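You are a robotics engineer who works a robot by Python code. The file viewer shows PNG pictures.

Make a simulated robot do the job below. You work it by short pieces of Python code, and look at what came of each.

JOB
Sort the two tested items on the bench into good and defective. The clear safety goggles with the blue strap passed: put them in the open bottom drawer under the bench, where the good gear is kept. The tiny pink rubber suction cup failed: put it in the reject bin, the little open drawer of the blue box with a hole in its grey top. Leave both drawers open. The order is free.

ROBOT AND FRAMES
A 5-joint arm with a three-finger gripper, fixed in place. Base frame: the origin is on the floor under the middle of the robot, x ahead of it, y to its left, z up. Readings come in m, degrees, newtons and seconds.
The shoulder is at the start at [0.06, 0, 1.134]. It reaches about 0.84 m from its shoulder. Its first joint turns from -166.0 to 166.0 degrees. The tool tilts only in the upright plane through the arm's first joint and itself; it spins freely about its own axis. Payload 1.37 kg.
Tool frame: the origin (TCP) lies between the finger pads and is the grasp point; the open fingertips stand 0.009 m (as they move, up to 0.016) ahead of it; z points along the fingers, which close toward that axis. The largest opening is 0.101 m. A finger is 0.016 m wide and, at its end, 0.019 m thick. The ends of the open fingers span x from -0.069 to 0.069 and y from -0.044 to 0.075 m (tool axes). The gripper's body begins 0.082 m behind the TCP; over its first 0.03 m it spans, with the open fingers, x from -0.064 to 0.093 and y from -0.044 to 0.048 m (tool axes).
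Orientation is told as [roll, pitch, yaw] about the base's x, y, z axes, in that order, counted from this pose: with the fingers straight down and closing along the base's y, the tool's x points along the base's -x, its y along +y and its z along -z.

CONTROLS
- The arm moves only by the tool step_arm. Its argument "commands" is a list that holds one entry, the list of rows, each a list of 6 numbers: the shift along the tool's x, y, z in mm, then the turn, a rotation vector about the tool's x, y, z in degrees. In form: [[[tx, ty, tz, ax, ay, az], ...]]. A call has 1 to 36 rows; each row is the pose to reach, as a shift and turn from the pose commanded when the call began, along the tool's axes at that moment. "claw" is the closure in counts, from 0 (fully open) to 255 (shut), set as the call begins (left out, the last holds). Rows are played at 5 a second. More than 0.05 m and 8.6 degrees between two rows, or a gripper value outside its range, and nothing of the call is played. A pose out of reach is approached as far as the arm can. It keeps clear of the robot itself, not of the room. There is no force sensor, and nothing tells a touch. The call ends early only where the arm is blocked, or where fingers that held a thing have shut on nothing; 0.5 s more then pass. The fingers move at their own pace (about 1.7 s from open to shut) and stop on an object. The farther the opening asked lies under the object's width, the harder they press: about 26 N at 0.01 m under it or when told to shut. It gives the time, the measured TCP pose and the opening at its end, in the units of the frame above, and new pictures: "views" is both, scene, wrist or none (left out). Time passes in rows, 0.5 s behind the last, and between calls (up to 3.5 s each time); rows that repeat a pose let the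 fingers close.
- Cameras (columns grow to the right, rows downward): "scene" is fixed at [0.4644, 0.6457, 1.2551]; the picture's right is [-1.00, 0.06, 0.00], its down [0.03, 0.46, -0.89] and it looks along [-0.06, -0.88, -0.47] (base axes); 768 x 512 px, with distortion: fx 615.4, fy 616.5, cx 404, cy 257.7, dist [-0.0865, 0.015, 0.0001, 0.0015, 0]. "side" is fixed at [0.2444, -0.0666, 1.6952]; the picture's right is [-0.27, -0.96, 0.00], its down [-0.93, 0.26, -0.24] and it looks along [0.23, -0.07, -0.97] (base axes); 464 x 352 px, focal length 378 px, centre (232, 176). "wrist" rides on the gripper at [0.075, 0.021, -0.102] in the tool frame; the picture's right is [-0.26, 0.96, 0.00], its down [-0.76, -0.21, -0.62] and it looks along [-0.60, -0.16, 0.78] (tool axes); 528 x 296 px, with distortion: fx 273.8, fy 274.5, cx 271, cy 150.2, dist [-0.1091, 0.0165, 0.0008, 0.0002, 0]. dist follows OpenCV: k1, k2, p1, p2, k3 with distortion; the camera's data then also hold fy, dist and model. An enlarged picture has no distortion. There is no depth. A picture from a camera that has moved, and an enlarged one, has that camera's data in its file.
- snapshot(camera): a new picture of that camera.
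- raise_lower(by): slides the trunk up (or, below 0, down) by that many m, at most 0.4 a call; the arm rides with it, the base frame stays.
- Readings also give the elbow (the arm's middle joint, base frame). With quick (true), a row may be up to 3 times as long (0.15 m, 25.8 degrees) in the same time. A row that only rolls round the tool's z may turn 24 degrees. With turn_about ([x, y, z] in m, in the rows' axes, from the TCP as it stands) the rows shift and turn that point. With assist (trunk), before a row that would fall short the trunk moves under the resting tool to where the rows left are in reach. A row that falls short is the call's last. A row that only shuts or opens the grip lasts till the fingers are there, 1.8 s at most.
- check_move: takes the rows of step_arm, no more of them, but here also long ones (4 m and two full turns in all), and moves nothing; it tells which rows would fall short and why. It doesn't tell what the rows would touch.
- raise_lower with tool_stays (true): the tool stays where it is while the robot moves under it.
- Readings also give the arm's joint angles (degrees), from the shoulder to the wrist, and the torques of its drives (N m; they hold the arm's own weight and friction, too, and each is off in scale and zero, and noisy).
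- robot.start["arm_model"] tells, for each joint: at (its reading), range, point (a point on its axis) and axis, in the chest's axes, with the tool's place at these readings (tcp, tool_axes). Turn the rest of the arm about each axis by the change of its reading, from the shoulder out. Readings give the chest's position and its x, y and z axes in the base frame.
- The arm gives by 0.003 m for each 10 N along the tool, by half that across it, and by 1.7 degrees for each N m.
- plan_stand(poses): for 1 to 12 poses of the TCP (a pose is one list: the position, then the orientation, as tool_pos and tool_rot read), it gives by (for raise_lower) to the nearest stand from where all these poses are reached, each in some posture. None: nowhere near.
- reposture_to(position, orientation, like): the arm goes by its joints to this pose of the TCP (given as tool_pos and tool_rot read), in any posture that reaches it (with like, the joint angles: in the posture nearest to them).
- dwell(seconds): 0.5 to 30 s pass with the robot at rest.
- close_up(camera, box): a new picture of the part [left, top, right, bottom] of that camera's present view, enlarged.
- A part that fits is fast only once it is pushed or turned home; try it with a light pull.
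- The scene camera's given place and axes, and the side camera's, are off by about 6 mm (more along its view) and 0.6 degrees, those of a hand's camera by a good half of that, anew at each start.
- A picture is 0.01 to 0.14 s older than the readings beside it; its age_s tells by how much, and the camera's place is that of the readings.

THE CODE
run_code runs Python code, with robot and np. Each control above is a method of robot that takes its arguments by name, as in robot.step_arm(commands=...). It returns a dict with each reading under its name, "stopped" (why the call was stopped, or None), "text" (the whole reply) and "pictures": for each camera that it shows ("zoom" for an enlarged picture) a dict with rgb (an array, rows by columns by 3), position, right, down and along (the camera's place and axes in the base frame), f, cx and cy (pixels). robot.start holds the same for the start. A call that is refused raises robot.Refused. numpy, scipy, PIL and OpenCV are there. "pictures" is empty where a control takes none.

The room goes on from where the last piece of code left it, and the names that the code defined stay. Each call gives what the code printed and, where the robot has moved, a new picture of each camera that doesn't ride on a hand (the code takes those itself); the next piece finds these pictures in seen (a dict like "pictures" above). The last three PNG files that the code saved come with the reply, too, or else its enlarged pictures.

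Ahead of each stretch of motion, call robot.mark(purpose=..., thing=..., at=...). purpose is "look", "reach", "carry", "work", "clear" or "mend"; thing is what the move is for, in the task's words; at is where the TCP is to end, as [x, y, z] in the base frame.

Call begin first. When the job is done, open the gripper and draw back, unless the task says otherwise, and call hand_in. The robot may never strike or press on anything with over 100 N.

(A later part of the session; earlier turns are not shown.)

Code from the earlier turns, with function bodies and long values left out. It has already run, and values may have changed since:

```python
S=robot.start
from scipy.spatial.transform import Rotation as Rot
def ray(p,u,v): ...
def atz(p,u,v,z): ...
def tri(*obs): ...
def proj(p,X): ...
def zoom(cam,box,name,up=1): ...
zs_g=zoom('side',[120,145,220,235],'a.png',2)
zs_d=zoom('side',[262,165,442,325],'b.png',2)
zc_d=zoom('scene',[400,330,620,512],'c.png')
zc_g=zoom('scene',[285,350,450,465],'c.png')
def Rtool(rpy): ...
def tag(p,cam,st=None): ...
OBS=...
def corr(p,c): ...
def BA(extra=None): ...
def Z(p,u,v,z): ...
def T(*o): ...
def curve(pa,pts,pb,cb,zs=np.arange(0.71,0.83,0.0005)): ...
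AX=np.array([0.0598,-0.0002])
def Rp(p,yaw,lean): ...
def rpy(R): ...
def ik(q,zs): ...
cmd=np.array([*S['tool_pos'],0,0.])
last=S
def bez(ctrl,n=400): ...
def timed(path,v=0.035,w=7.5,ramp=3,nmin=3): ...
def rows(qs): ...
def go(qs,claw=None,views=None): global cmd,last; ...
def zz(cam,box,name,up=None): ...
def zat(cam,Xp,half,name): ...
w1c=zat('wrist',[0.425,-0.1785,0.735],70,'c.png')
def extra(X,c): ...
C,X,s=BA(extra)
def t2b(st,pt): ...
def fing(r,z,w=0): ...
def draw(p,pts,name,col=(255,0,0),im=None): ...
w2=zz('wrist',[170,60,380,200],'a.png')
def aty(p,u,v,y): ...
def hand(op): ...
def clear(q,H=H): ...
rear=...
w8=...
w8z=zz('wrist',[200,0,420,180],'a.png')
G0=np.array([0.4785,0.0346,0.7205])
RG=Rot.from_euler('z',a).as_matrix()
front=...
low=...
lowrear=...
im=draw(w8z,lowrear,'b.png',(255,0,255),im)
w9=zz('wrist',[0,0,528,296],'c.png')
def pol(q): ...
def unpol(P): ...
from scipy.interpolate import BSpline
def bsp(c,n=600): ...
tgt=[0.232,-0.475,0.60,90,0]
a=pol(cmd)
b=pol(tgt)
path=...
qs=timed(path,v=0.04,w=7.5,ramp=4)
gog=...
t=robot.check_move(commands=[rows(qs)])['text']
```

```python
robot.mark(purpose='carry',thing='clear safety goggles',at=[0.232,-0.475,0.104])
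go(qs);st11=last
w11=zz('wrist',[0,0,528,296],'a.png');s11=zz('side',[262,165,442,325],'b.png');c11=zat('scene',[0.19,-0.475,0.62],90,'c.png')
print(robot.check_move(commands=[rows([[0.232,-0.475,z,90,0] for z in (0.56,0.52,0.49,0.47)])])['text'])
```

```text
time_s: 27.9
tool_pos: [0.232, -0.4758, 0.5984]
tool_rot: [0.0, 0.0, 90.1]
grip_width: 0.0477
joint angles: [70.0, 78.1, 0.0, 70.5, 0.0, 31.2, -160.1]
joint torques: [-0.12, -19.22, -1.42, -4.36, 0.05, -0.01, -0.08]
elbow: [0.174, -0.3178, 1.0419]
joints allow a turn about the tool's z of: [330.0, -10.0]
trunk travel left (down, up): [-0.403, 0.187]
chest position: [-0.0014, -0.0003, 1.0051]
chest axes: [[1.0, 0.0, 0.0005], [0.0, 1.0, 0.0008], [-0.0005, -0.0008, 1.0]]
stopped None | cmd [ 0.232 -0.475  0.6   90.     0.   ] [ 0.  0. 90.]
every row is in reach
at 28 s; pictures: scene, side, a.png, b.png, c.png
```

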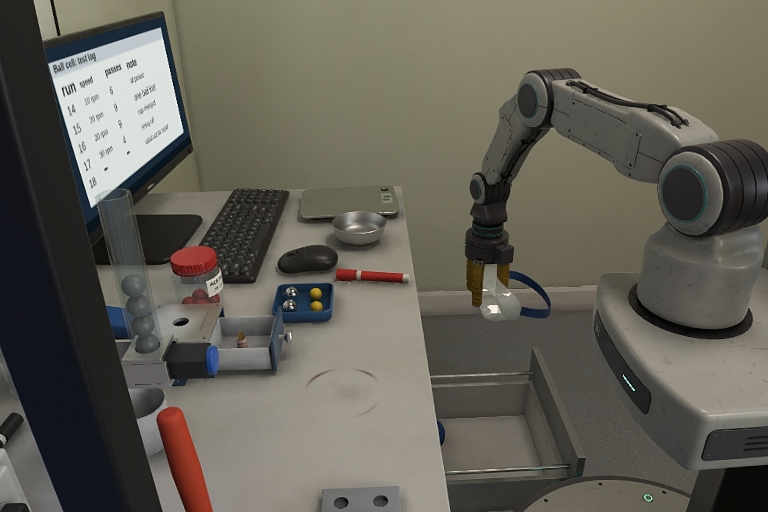

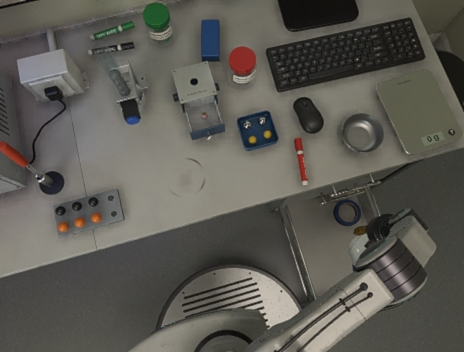

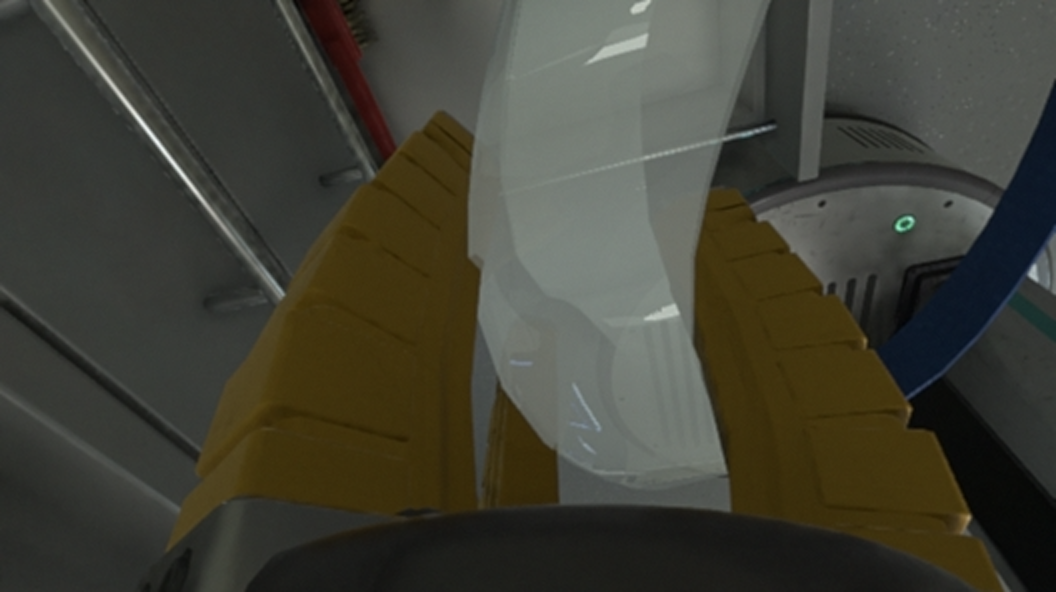

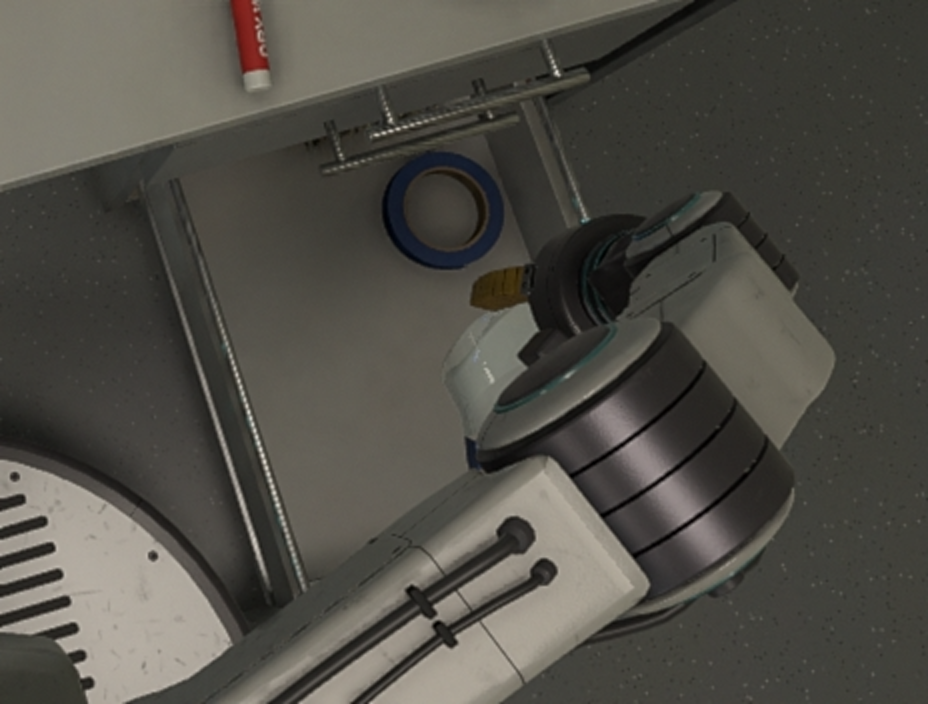

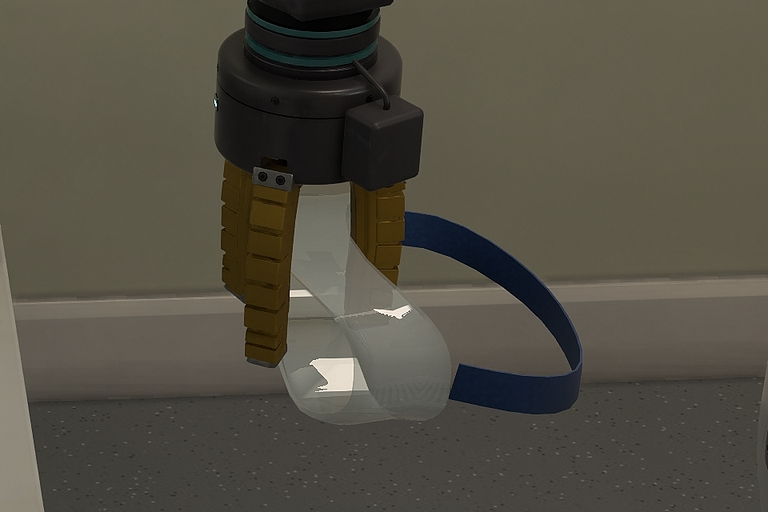

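```python
print('r1',proj(corr(w11,C),X['r1']),(775,127),'p3',proj(corr(w11,C),X['p3']),(818,177),'p4',proj(corr(w11,C),X['p4']),(799,180))
e=Z(w11,775,127,X['r1'][2])-X['r1'];print(e,'strap tip',aty(c11,582,370,-0.46))
if np.linalg.norm(e)<0.015:
    last=robot.raise_lower(by=-0.385);print(last['text']);cmd[2]-=0.385;st12=last
    w12=zz('wrist',[0,0,528,296],'a.png');s12=zz('side',[262,165,442,325],'b.png');c12=zz('scene',[400,330,620,512],'c.png')
```

```text
r1 [[ 785.86731899 -462.45100805]] (775, 127) p3 [[814.74826217 174.7104774 ]] (818, 177) p4 [[797.46757936 179.4127021 ]] (799, 180)
[-0.00214415  0.34738653 -0.00002325] strap tip [ 0.08754825 -0.46        0.55876457]
at 28 s; pictures: none, as the robot has not moved
```

```python
last=robot.raise_lower(by=-0.385);print(last['text']);cmd[2]-=0.385;st12=last
w12=zz('wrist',[0,0,528,296],'a.png');s12=zz('side',[262,165,442,325],'b.png');c12=zz('scene',[400,330,620,512],'c.png')
```

```text
time_s: 32.9
tool_pos: [0.2325, -0.4759, 0.2144]
tool_rot: [0.0, 0.0, 90.1]
grip_width: 0.0477
joint angles: [70.0, 77.9, 0.0, 70.7, 0.0, 31.2, -160.1]
joint torques: [0.6, -18.99, -1.1, -3.52, 0.08, 0.22, -0.12]
elbow: [0.174, -0.3179, 0.6571]
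trunk travel left (down, up): [-0.018, 0.572]
chest position: [0.0005, -0.0007, 0.6188]
chest axes: [[1.0, 0.0, 0.0006], [0.0, 1.0, 0.0008], [-0.0006, -0.0008, 1.0]]
at 33 s; pictures: scene, side, a.png, b.png, c.png
```

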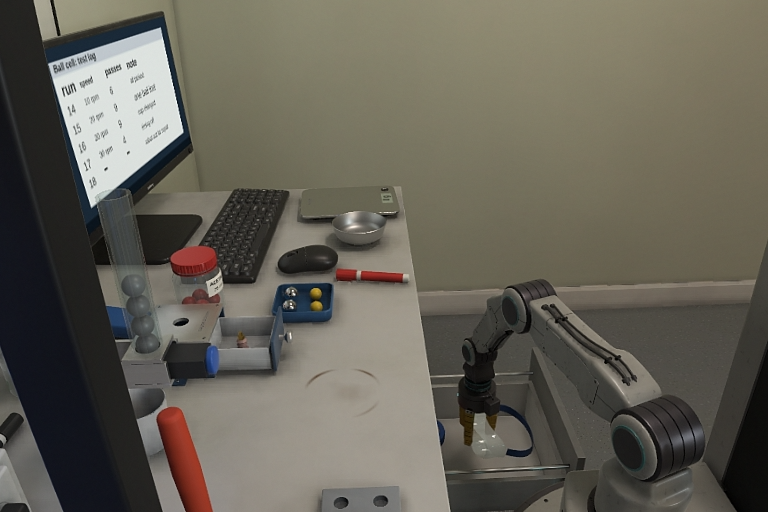

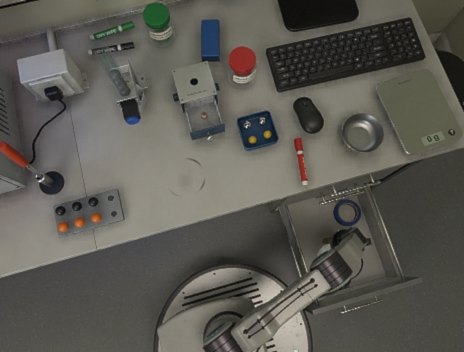

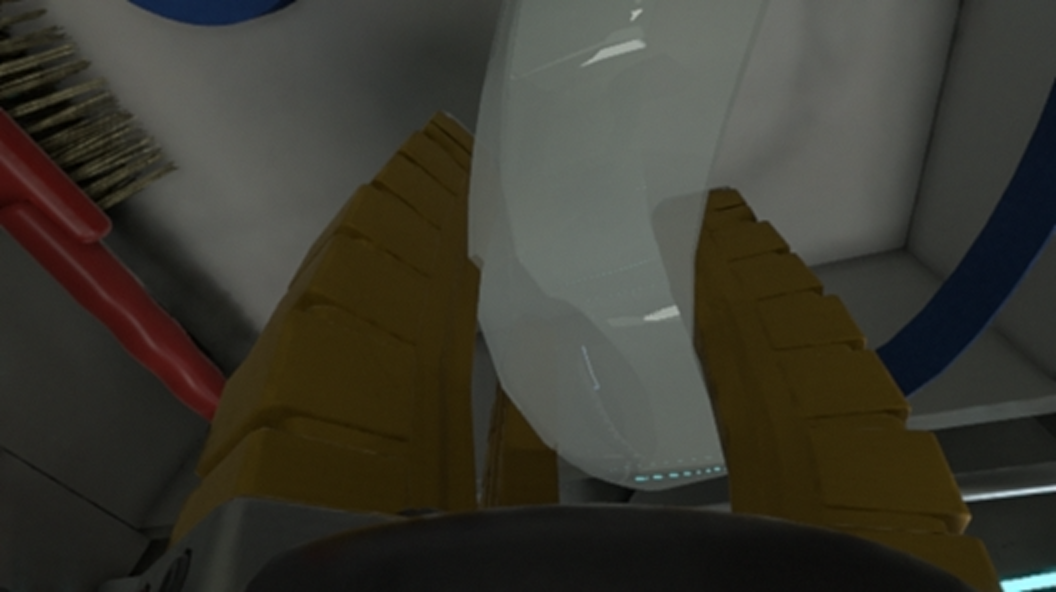

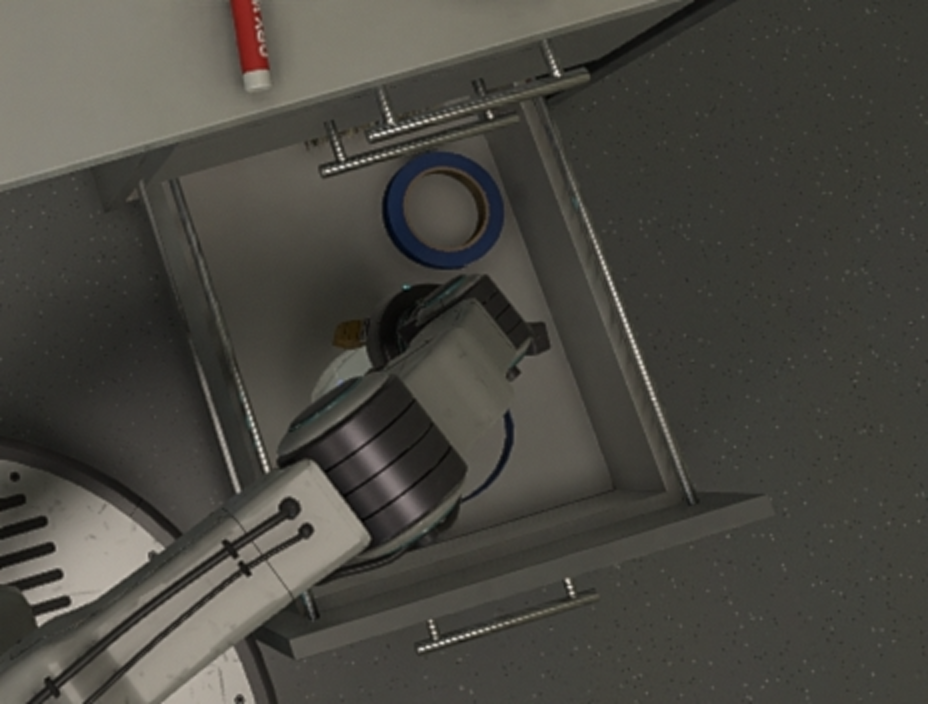

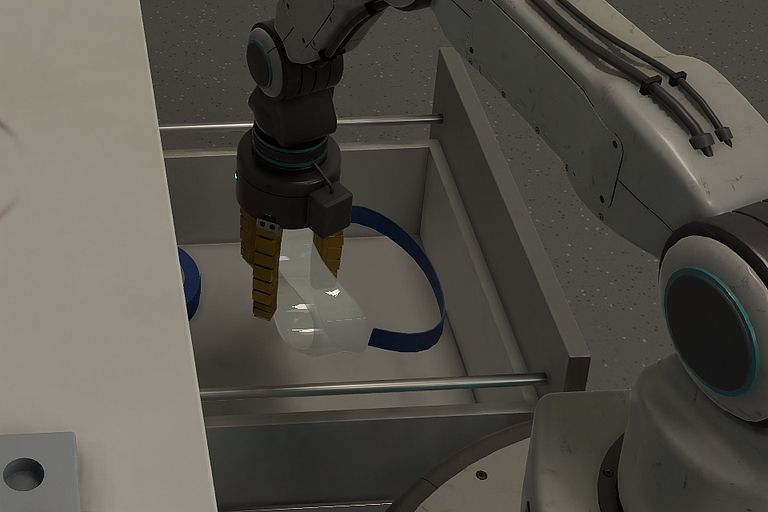

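```python
w12z=zz('wrist',[380,70,528,260],'a.png');c12z=zat('scene',[0.24,-0.46,0.26],50,'b.png')
OBS['r2']+=[(w11,775,127)];OBS['p3']+=[(w11,818,177)];OBS['p4']+=[(w11,799,180)]
def extra2(X,c):
    g=(X['g1']+X['g2'])/2; gt=Rot.from_euler('z',120,degrees=True).apply(Rtool(S['tool_rot']).T@(g-np.array(S['tool_pos'])))
    res=extra(X,c)
    for st,p,uv,sg in ((st11,c11,(271.5,178.5),2.5),(st12,c12,(267,225),1.5)):
        res+=list((proj(corr(p,c),t2b(st,gt))[0]-uv)/sg)
    nc=np.array([X['fl'][0],X['r1'][1]+X['r2'][1]-X['fl'][1],X['fl'][2]])
    res+=list((proj(corr(w12,c),nc)[0]-[907,247])/3)
    return res
C2,X2,s=BA(extra2)
print(s.cost,C2.reshape(3,6).round(4),s.fun[-8:].round(1))
for n in ('fl','bt','r1','r2','p1','p3','tape','cupbase'): print(n,X2[n].round(4))
for z in (0.06,0.066,0.072): print(atz(corr(w12,C2),907,247,z).round(4),atz(corr(w12,C2),961,0,z).round(4),atz(corr(zc_d,C2),419,235,z).round(4),atz(corr(zc_d,C2),476,400,z).round(4),atz(corr(zs_d,C2),612,488,z).round(4),atz(corr(zs_d,C2),320,578,z).round(4))
```

```text
19.990445345725107 [[ 0.0007 -0.0079 -0.003  -0.0143 -0.0031  0.0017]
 [ 0.0035  0.0029 -0.0053 -0.004  -0.0004 -0.0041]
 [-0.0032 -0.0038 -0.002   0.0083  0.0027  0.0034]] [ 0.  -0.   0.3 -1.3  0.2 -0.2 -0.1  0.3]
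fl [ 0.0499 -0.6747  0.0739]
bt [ 0.0496 -0.675   0.1872]
r1 [ 0.0388 -0.6811  0.2188]
r2 [ 0.0393 -0.3389  0.2189]
p1 [ 0.0204 -0.7172  0.277 ]
p3 [ 0.0216 -0.3044  0.2769]
tape [ 0.3398 -0.6052  0.1001]
cupbase [ 0.4252 -0.1867  0.7227]
[ 0.0405 -0.3345  0.06  ] [ 0.0414 -0.4712  0.06  ] [ 0.0449 -0.6914  0.06  ] [ 0.045  -0.4681  0.06  ] [ 0.049  -0.6793  0.06  ] [ 0.0481 -0.3861  0.06  ]
[ 0.0446 -0.3395  0.066 ] [ 0.0454 -0.4729  0.066 ] [ 0.047  -0.6847  0.066 ] [ 0.0471 -0.4626  0.066 ] [ 0.0497 -0.677   0.066 ] [ 0.0489 -0.3849  0.066 ]
[ 0.0486 -0.3444  0.072 ] [ 0.0494 -0.4746  0.072 ] [ 0.0491 -0.678   0.072 ] [ 0.0492 -0.457   0.072 ] [ 0.0504 -0.6747  0.072 ] [ 0.0496 -0.3837  0.072 ]
at 33 s; pictures: a.png, b.png
```

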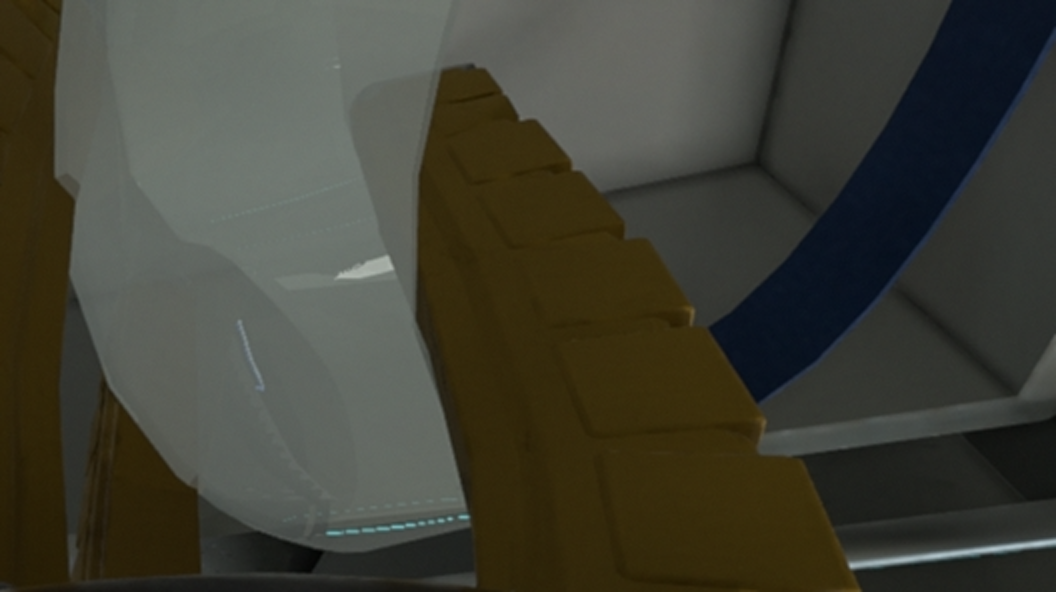

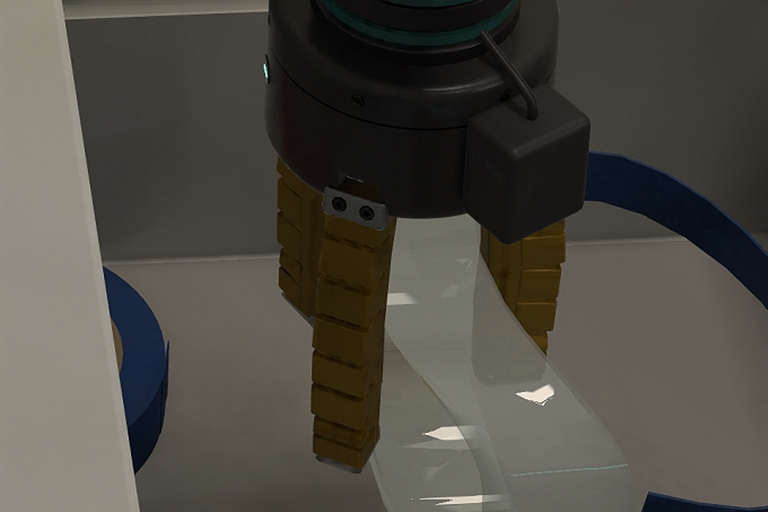

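```python
C,X=C2,X2
robot.mark(purpose='carry',thing='clear safety goggles',at=[0.232,-0.475,0.111])
qs=[[0.232,-0.475,z,90,0] for z in (0.206,0.186,0.163,0.143,0.128,0.119,0.114,0.1115)]
go(qs);st13=last
w13=zz('wrist',[0,0,528,296],'a.png');c13=zz('scene',[430,380,570,490],'b.png')
```

```text
time_s: 34.7
tool_pos: [0.2319, -0.4736, 0.1116]
tool_rot: [0.1, -0.1, 90.1]
grip_width: 0.0477
joint angles: [70.1, 95.9, 0.0, 51.3, 0.0, 32.8, -160.2]
joint torques: [1.06, -18.26, -1.19, -3.72, 0.04, 0.14, -0.07]
elbow: [0.1733, -0.3145, 0.5509]
joints allow a turn about the tool's z of: [330.0, -10.0]
trunk travel left (down, up): [-0.018, 0.572]
chest position: [0.0004, -0.0007, 0.6189]
chest axes: [[1.0, 0.0, 0.0006], [0.0, 1.0, 0.0007], [-0.0006, -0.0007, 1.0]]
stopped None | cmd [ 0.232  -0.475   0.1115 90.      0.    ] [ 0.  0. 90.]
at 35 s; pictures: scene, side, a.png, b.png
```

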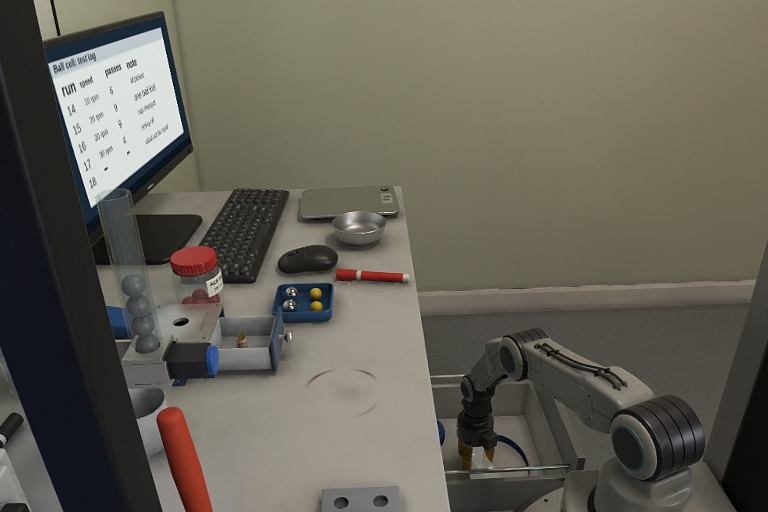

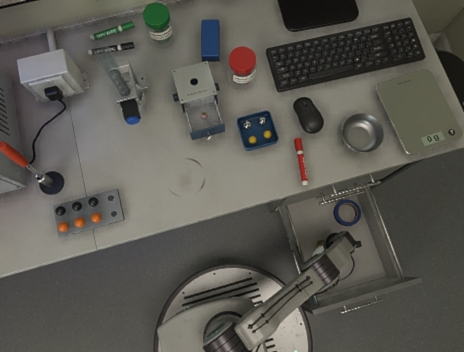

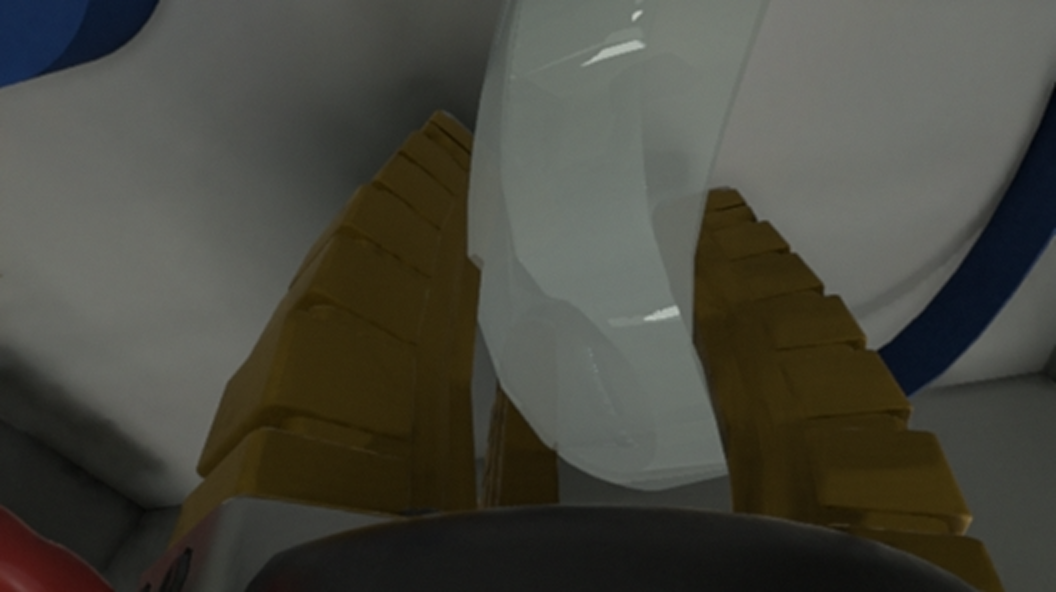

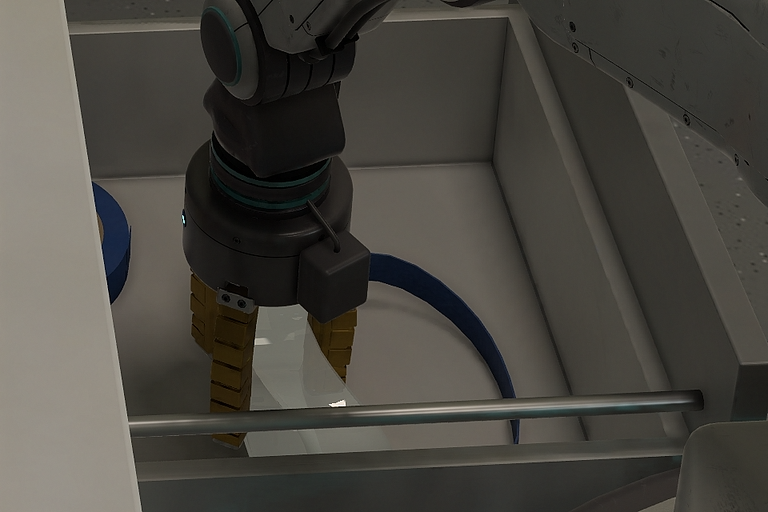

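```python
print(T((w12,907,247),(w13,1046,373)))
for z in (0.068,0.071,0.074,0.077): print(z,Z(w12,812,266,z),Z(w13,925,388,z))
print('bench',T((w1c,546,106),(w2,554,238)),T((w8,182,238),(w9,182,326)),X['cupbase'])
```

```text
(array([ 0.0478, -0.3435,  0.0708]), [0.0001, 0.0001])
0.068 [ 0.1005 -0.3413  0.068 ] [ 0.0933 -0.3425  0.068 ]
0.071 [ 0.1018 -0.3438  0.071 ] [ 0.0958 -0.3467  0.071 ]
0.074 [ 0.1032 -0.3462  0.074 ] [ 0.0983 -0.3508  0.074 ]
0.077 [ 0.1046 -0.3487  0.077 ] [ 0.1008 -0.355   0.077 ]
bench (array([ 0.4245, -0.1884,  0.7272]), [0.0003, 0.0003]) (array([0.444 , 0.2985, 0.6995]), [0.015, 0.015]) [ 0.42523009 -0.18669587  0.72266116]
at 35 s; pictures: none, as the robot has not moved
```

```python
go([[0.232,-0.475,0.1075,90,0]])
robot.mark(purpose='clear',thing='clear safety goggles',at=[0.22,-0.46,0.42])
go([cmd.copy()],claw=0)
w14=zz('wrist',[0,0,528,296],'a.png');c14=zz('scene',[430,380,570,490],'b.png')
```

```text
time_s: 35.1
tool_pos: [0.2329, -0.4767, 0.1107]
tool_rot: [0.0, 0.0, 90.0]
grip_width: 0.0482
joint angles: [70.1, 96.5, 0.0, 50.1, 0.0, 33.4, -160.0]
joint torques: [-0.54, -14.84, -1.07, -2.28, 0.0, -0.48, -0.08]
elbow: [0.1756, -0.3109, 0.5466]
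joints allow a turn about the tool's z of: [330.0, -10.0]
trunk travel left (down, up): [-0.018, 0.572]
chest position: [0.0003, -0.0003, 0.6191]
chest axes: [[1.0, 0.0, 0.0008], [0.0, 1.0, 0.0001], [-0.0008, -0.0001, 1.0]]
stopped None | cmd [ 0.232  -0.475   0.1075 90.      0.    ] [ 0.  0. 90.]
time_s: 36.2
tool_pos: [0.2314, -0.4745, 0.1053]
tool_rot: [0.0, -0.3, 89.8]
grip_width: 0.0987
joint angles: [70.1, 97.4, 0.0, 48.9, 0.0, 33.9, -159.9]
joint torques: [0.67, -19.53, -1.4, -3.43, -0.03, 0.09, -0.08]
elbow: [0.1742, -0.31, 0.5402]
joints allow a turn about the tool's z of: [330.0, -10.0]
trunk travel left (down, up): [-0.018, 0.572]
chest position: [0.0005, -0.0007, 0.6188]
chest axes: [[1.0, 0.0, 0.0006], [0.0, 1.0, 0.0008], [-0.0006, -0.0008, 1.0]]
stopped None | cmd [ 0.232  -0.475   0.1075 90.      0.    ] [ 0.  0. 90.]
at 36 s; pictures: scene, side, a.png, b.png
```

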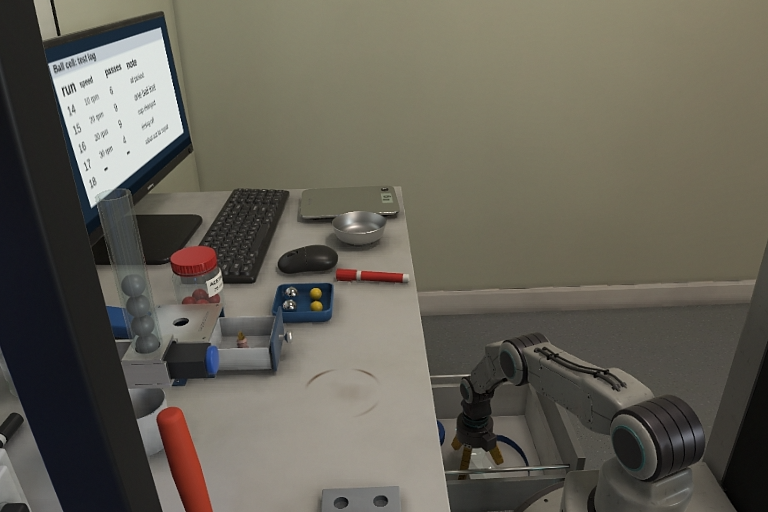

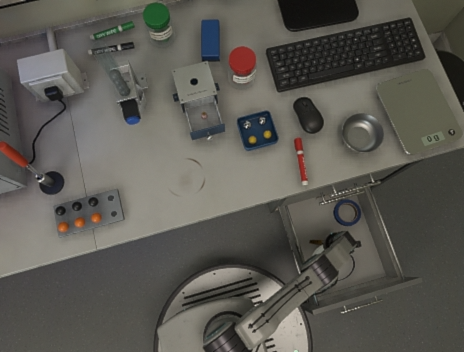

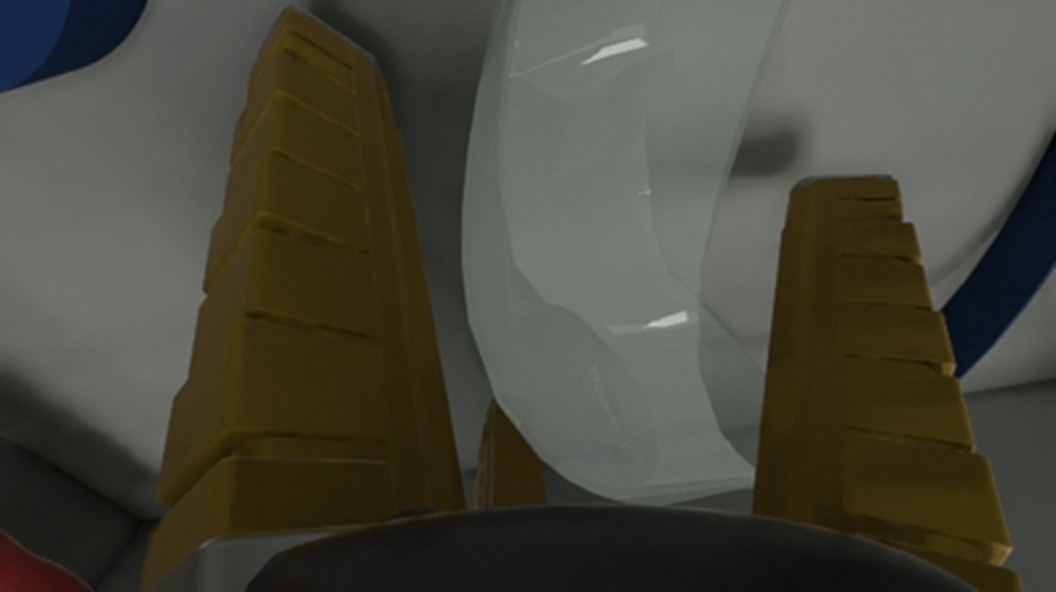

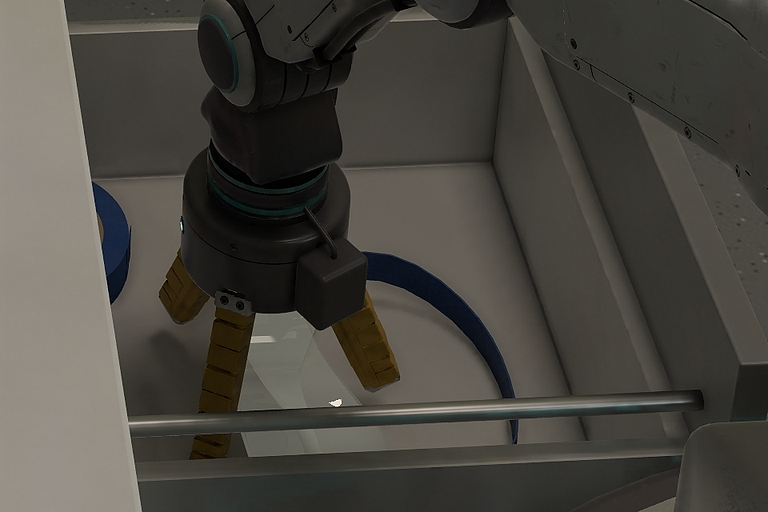

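```python
tgt=[0.232,-0.475,0.42,90,0]
robot.mark(purpose='clear',thing='clear safety goggles',at=tgt[:3])
qs=timed(bez([cmd,tgt]),v=0.04,ramp=3)
go(qs)
zz('scene',[400,330,620,512],'a.png');zz('side',[262,165,442,325],'b.png');zz('side',[160,55,290,160],'c.png');
```

```text
time_s: 38.8
tool_pos: [0.2348, -0.4745, 0.418]
tool_rot: [-0.1, 0.0, 89.9]
grip_width: 0.0987
joint angles: [69.8, 51.3, 0.0, 80.6, 0.0, 48.0, -159.7]
joint torques: [0.59, -17.38, -1.31, -5.12, 0.01, 0.22, -0.17]
elbow: [0.1596, -0.267, 0.806]
joints allow a turn about the tool's z of: [330.0, -10.0]
trunk travel left (down, up): [-0.018, 0.572]
chest position: [0.0004, -0.0006, 0.6188]
chest axes: [[1.0, 0.0, 0.0006], [0.0, 1.0, 0.0007], [-0.0006, -0.0007, 1.0]]
stopped None | cmd [ 0.232 -0.475  0.42  90.     0.   ] [ 0.  0. 90.]
at 39 s; pictures: scene, side, a.png, b.png, c.png
```

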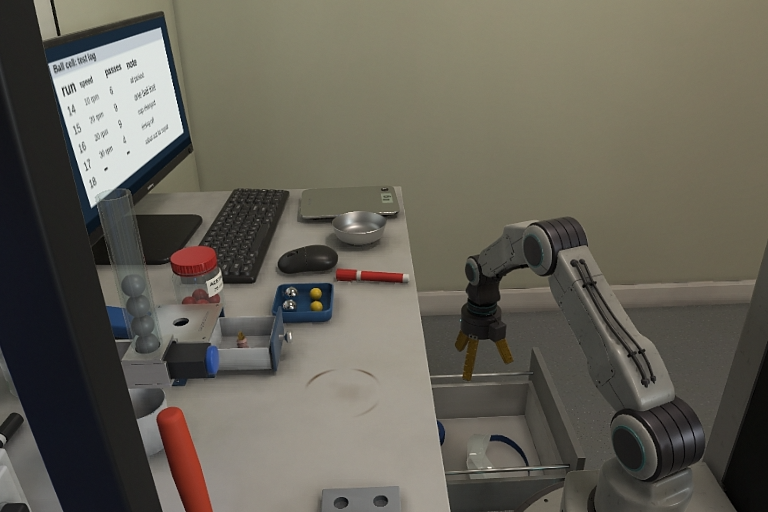

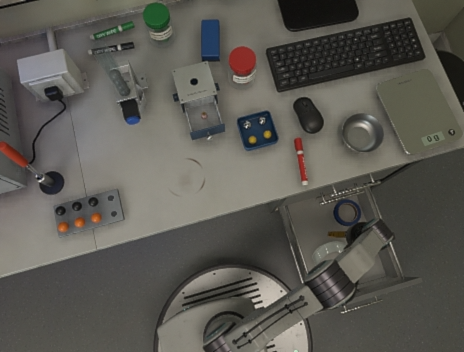

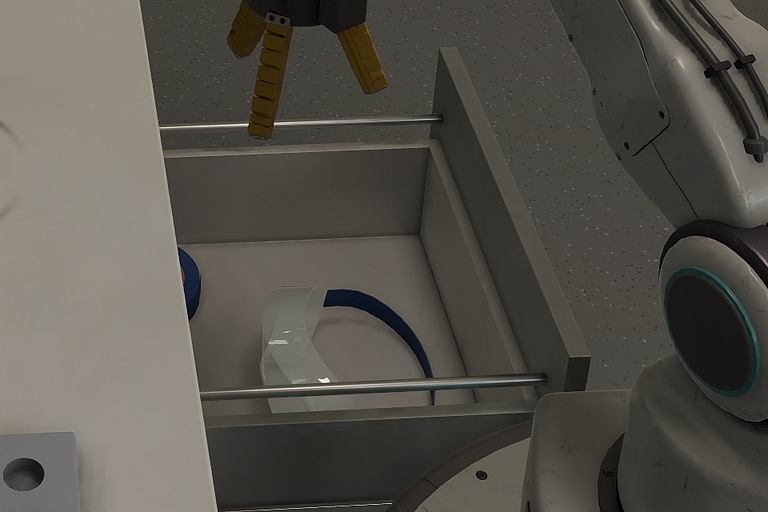

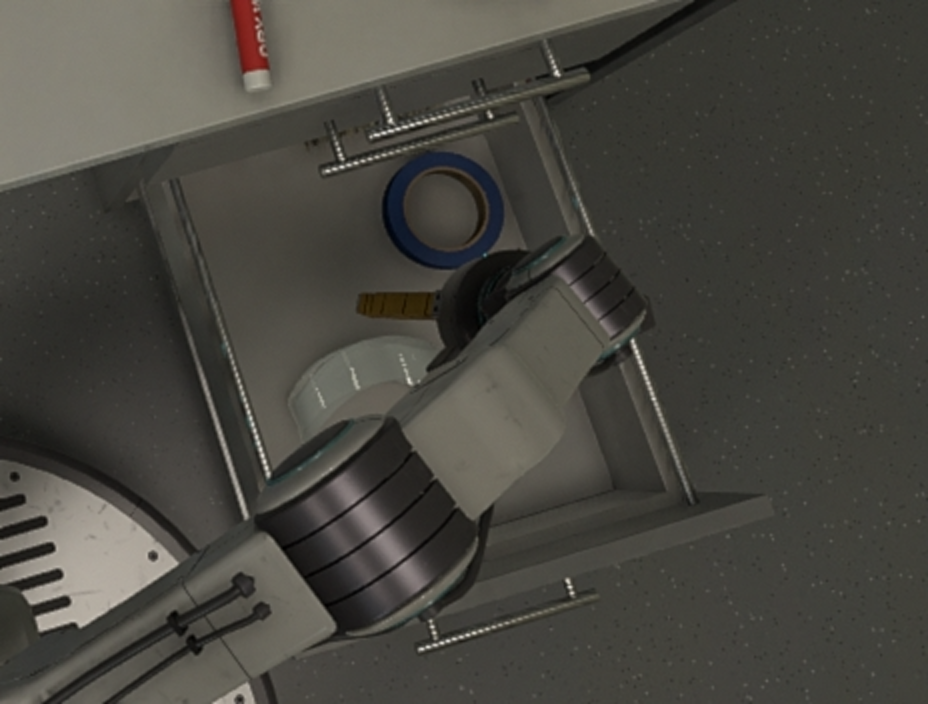

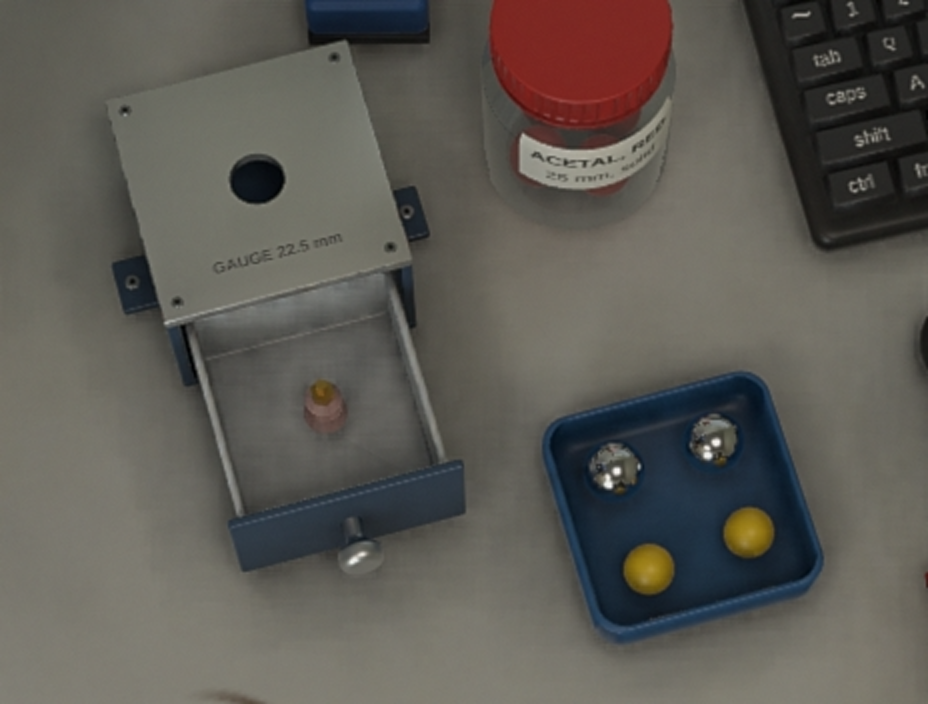

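Request:
hand_in()

```text
Handed in.
```

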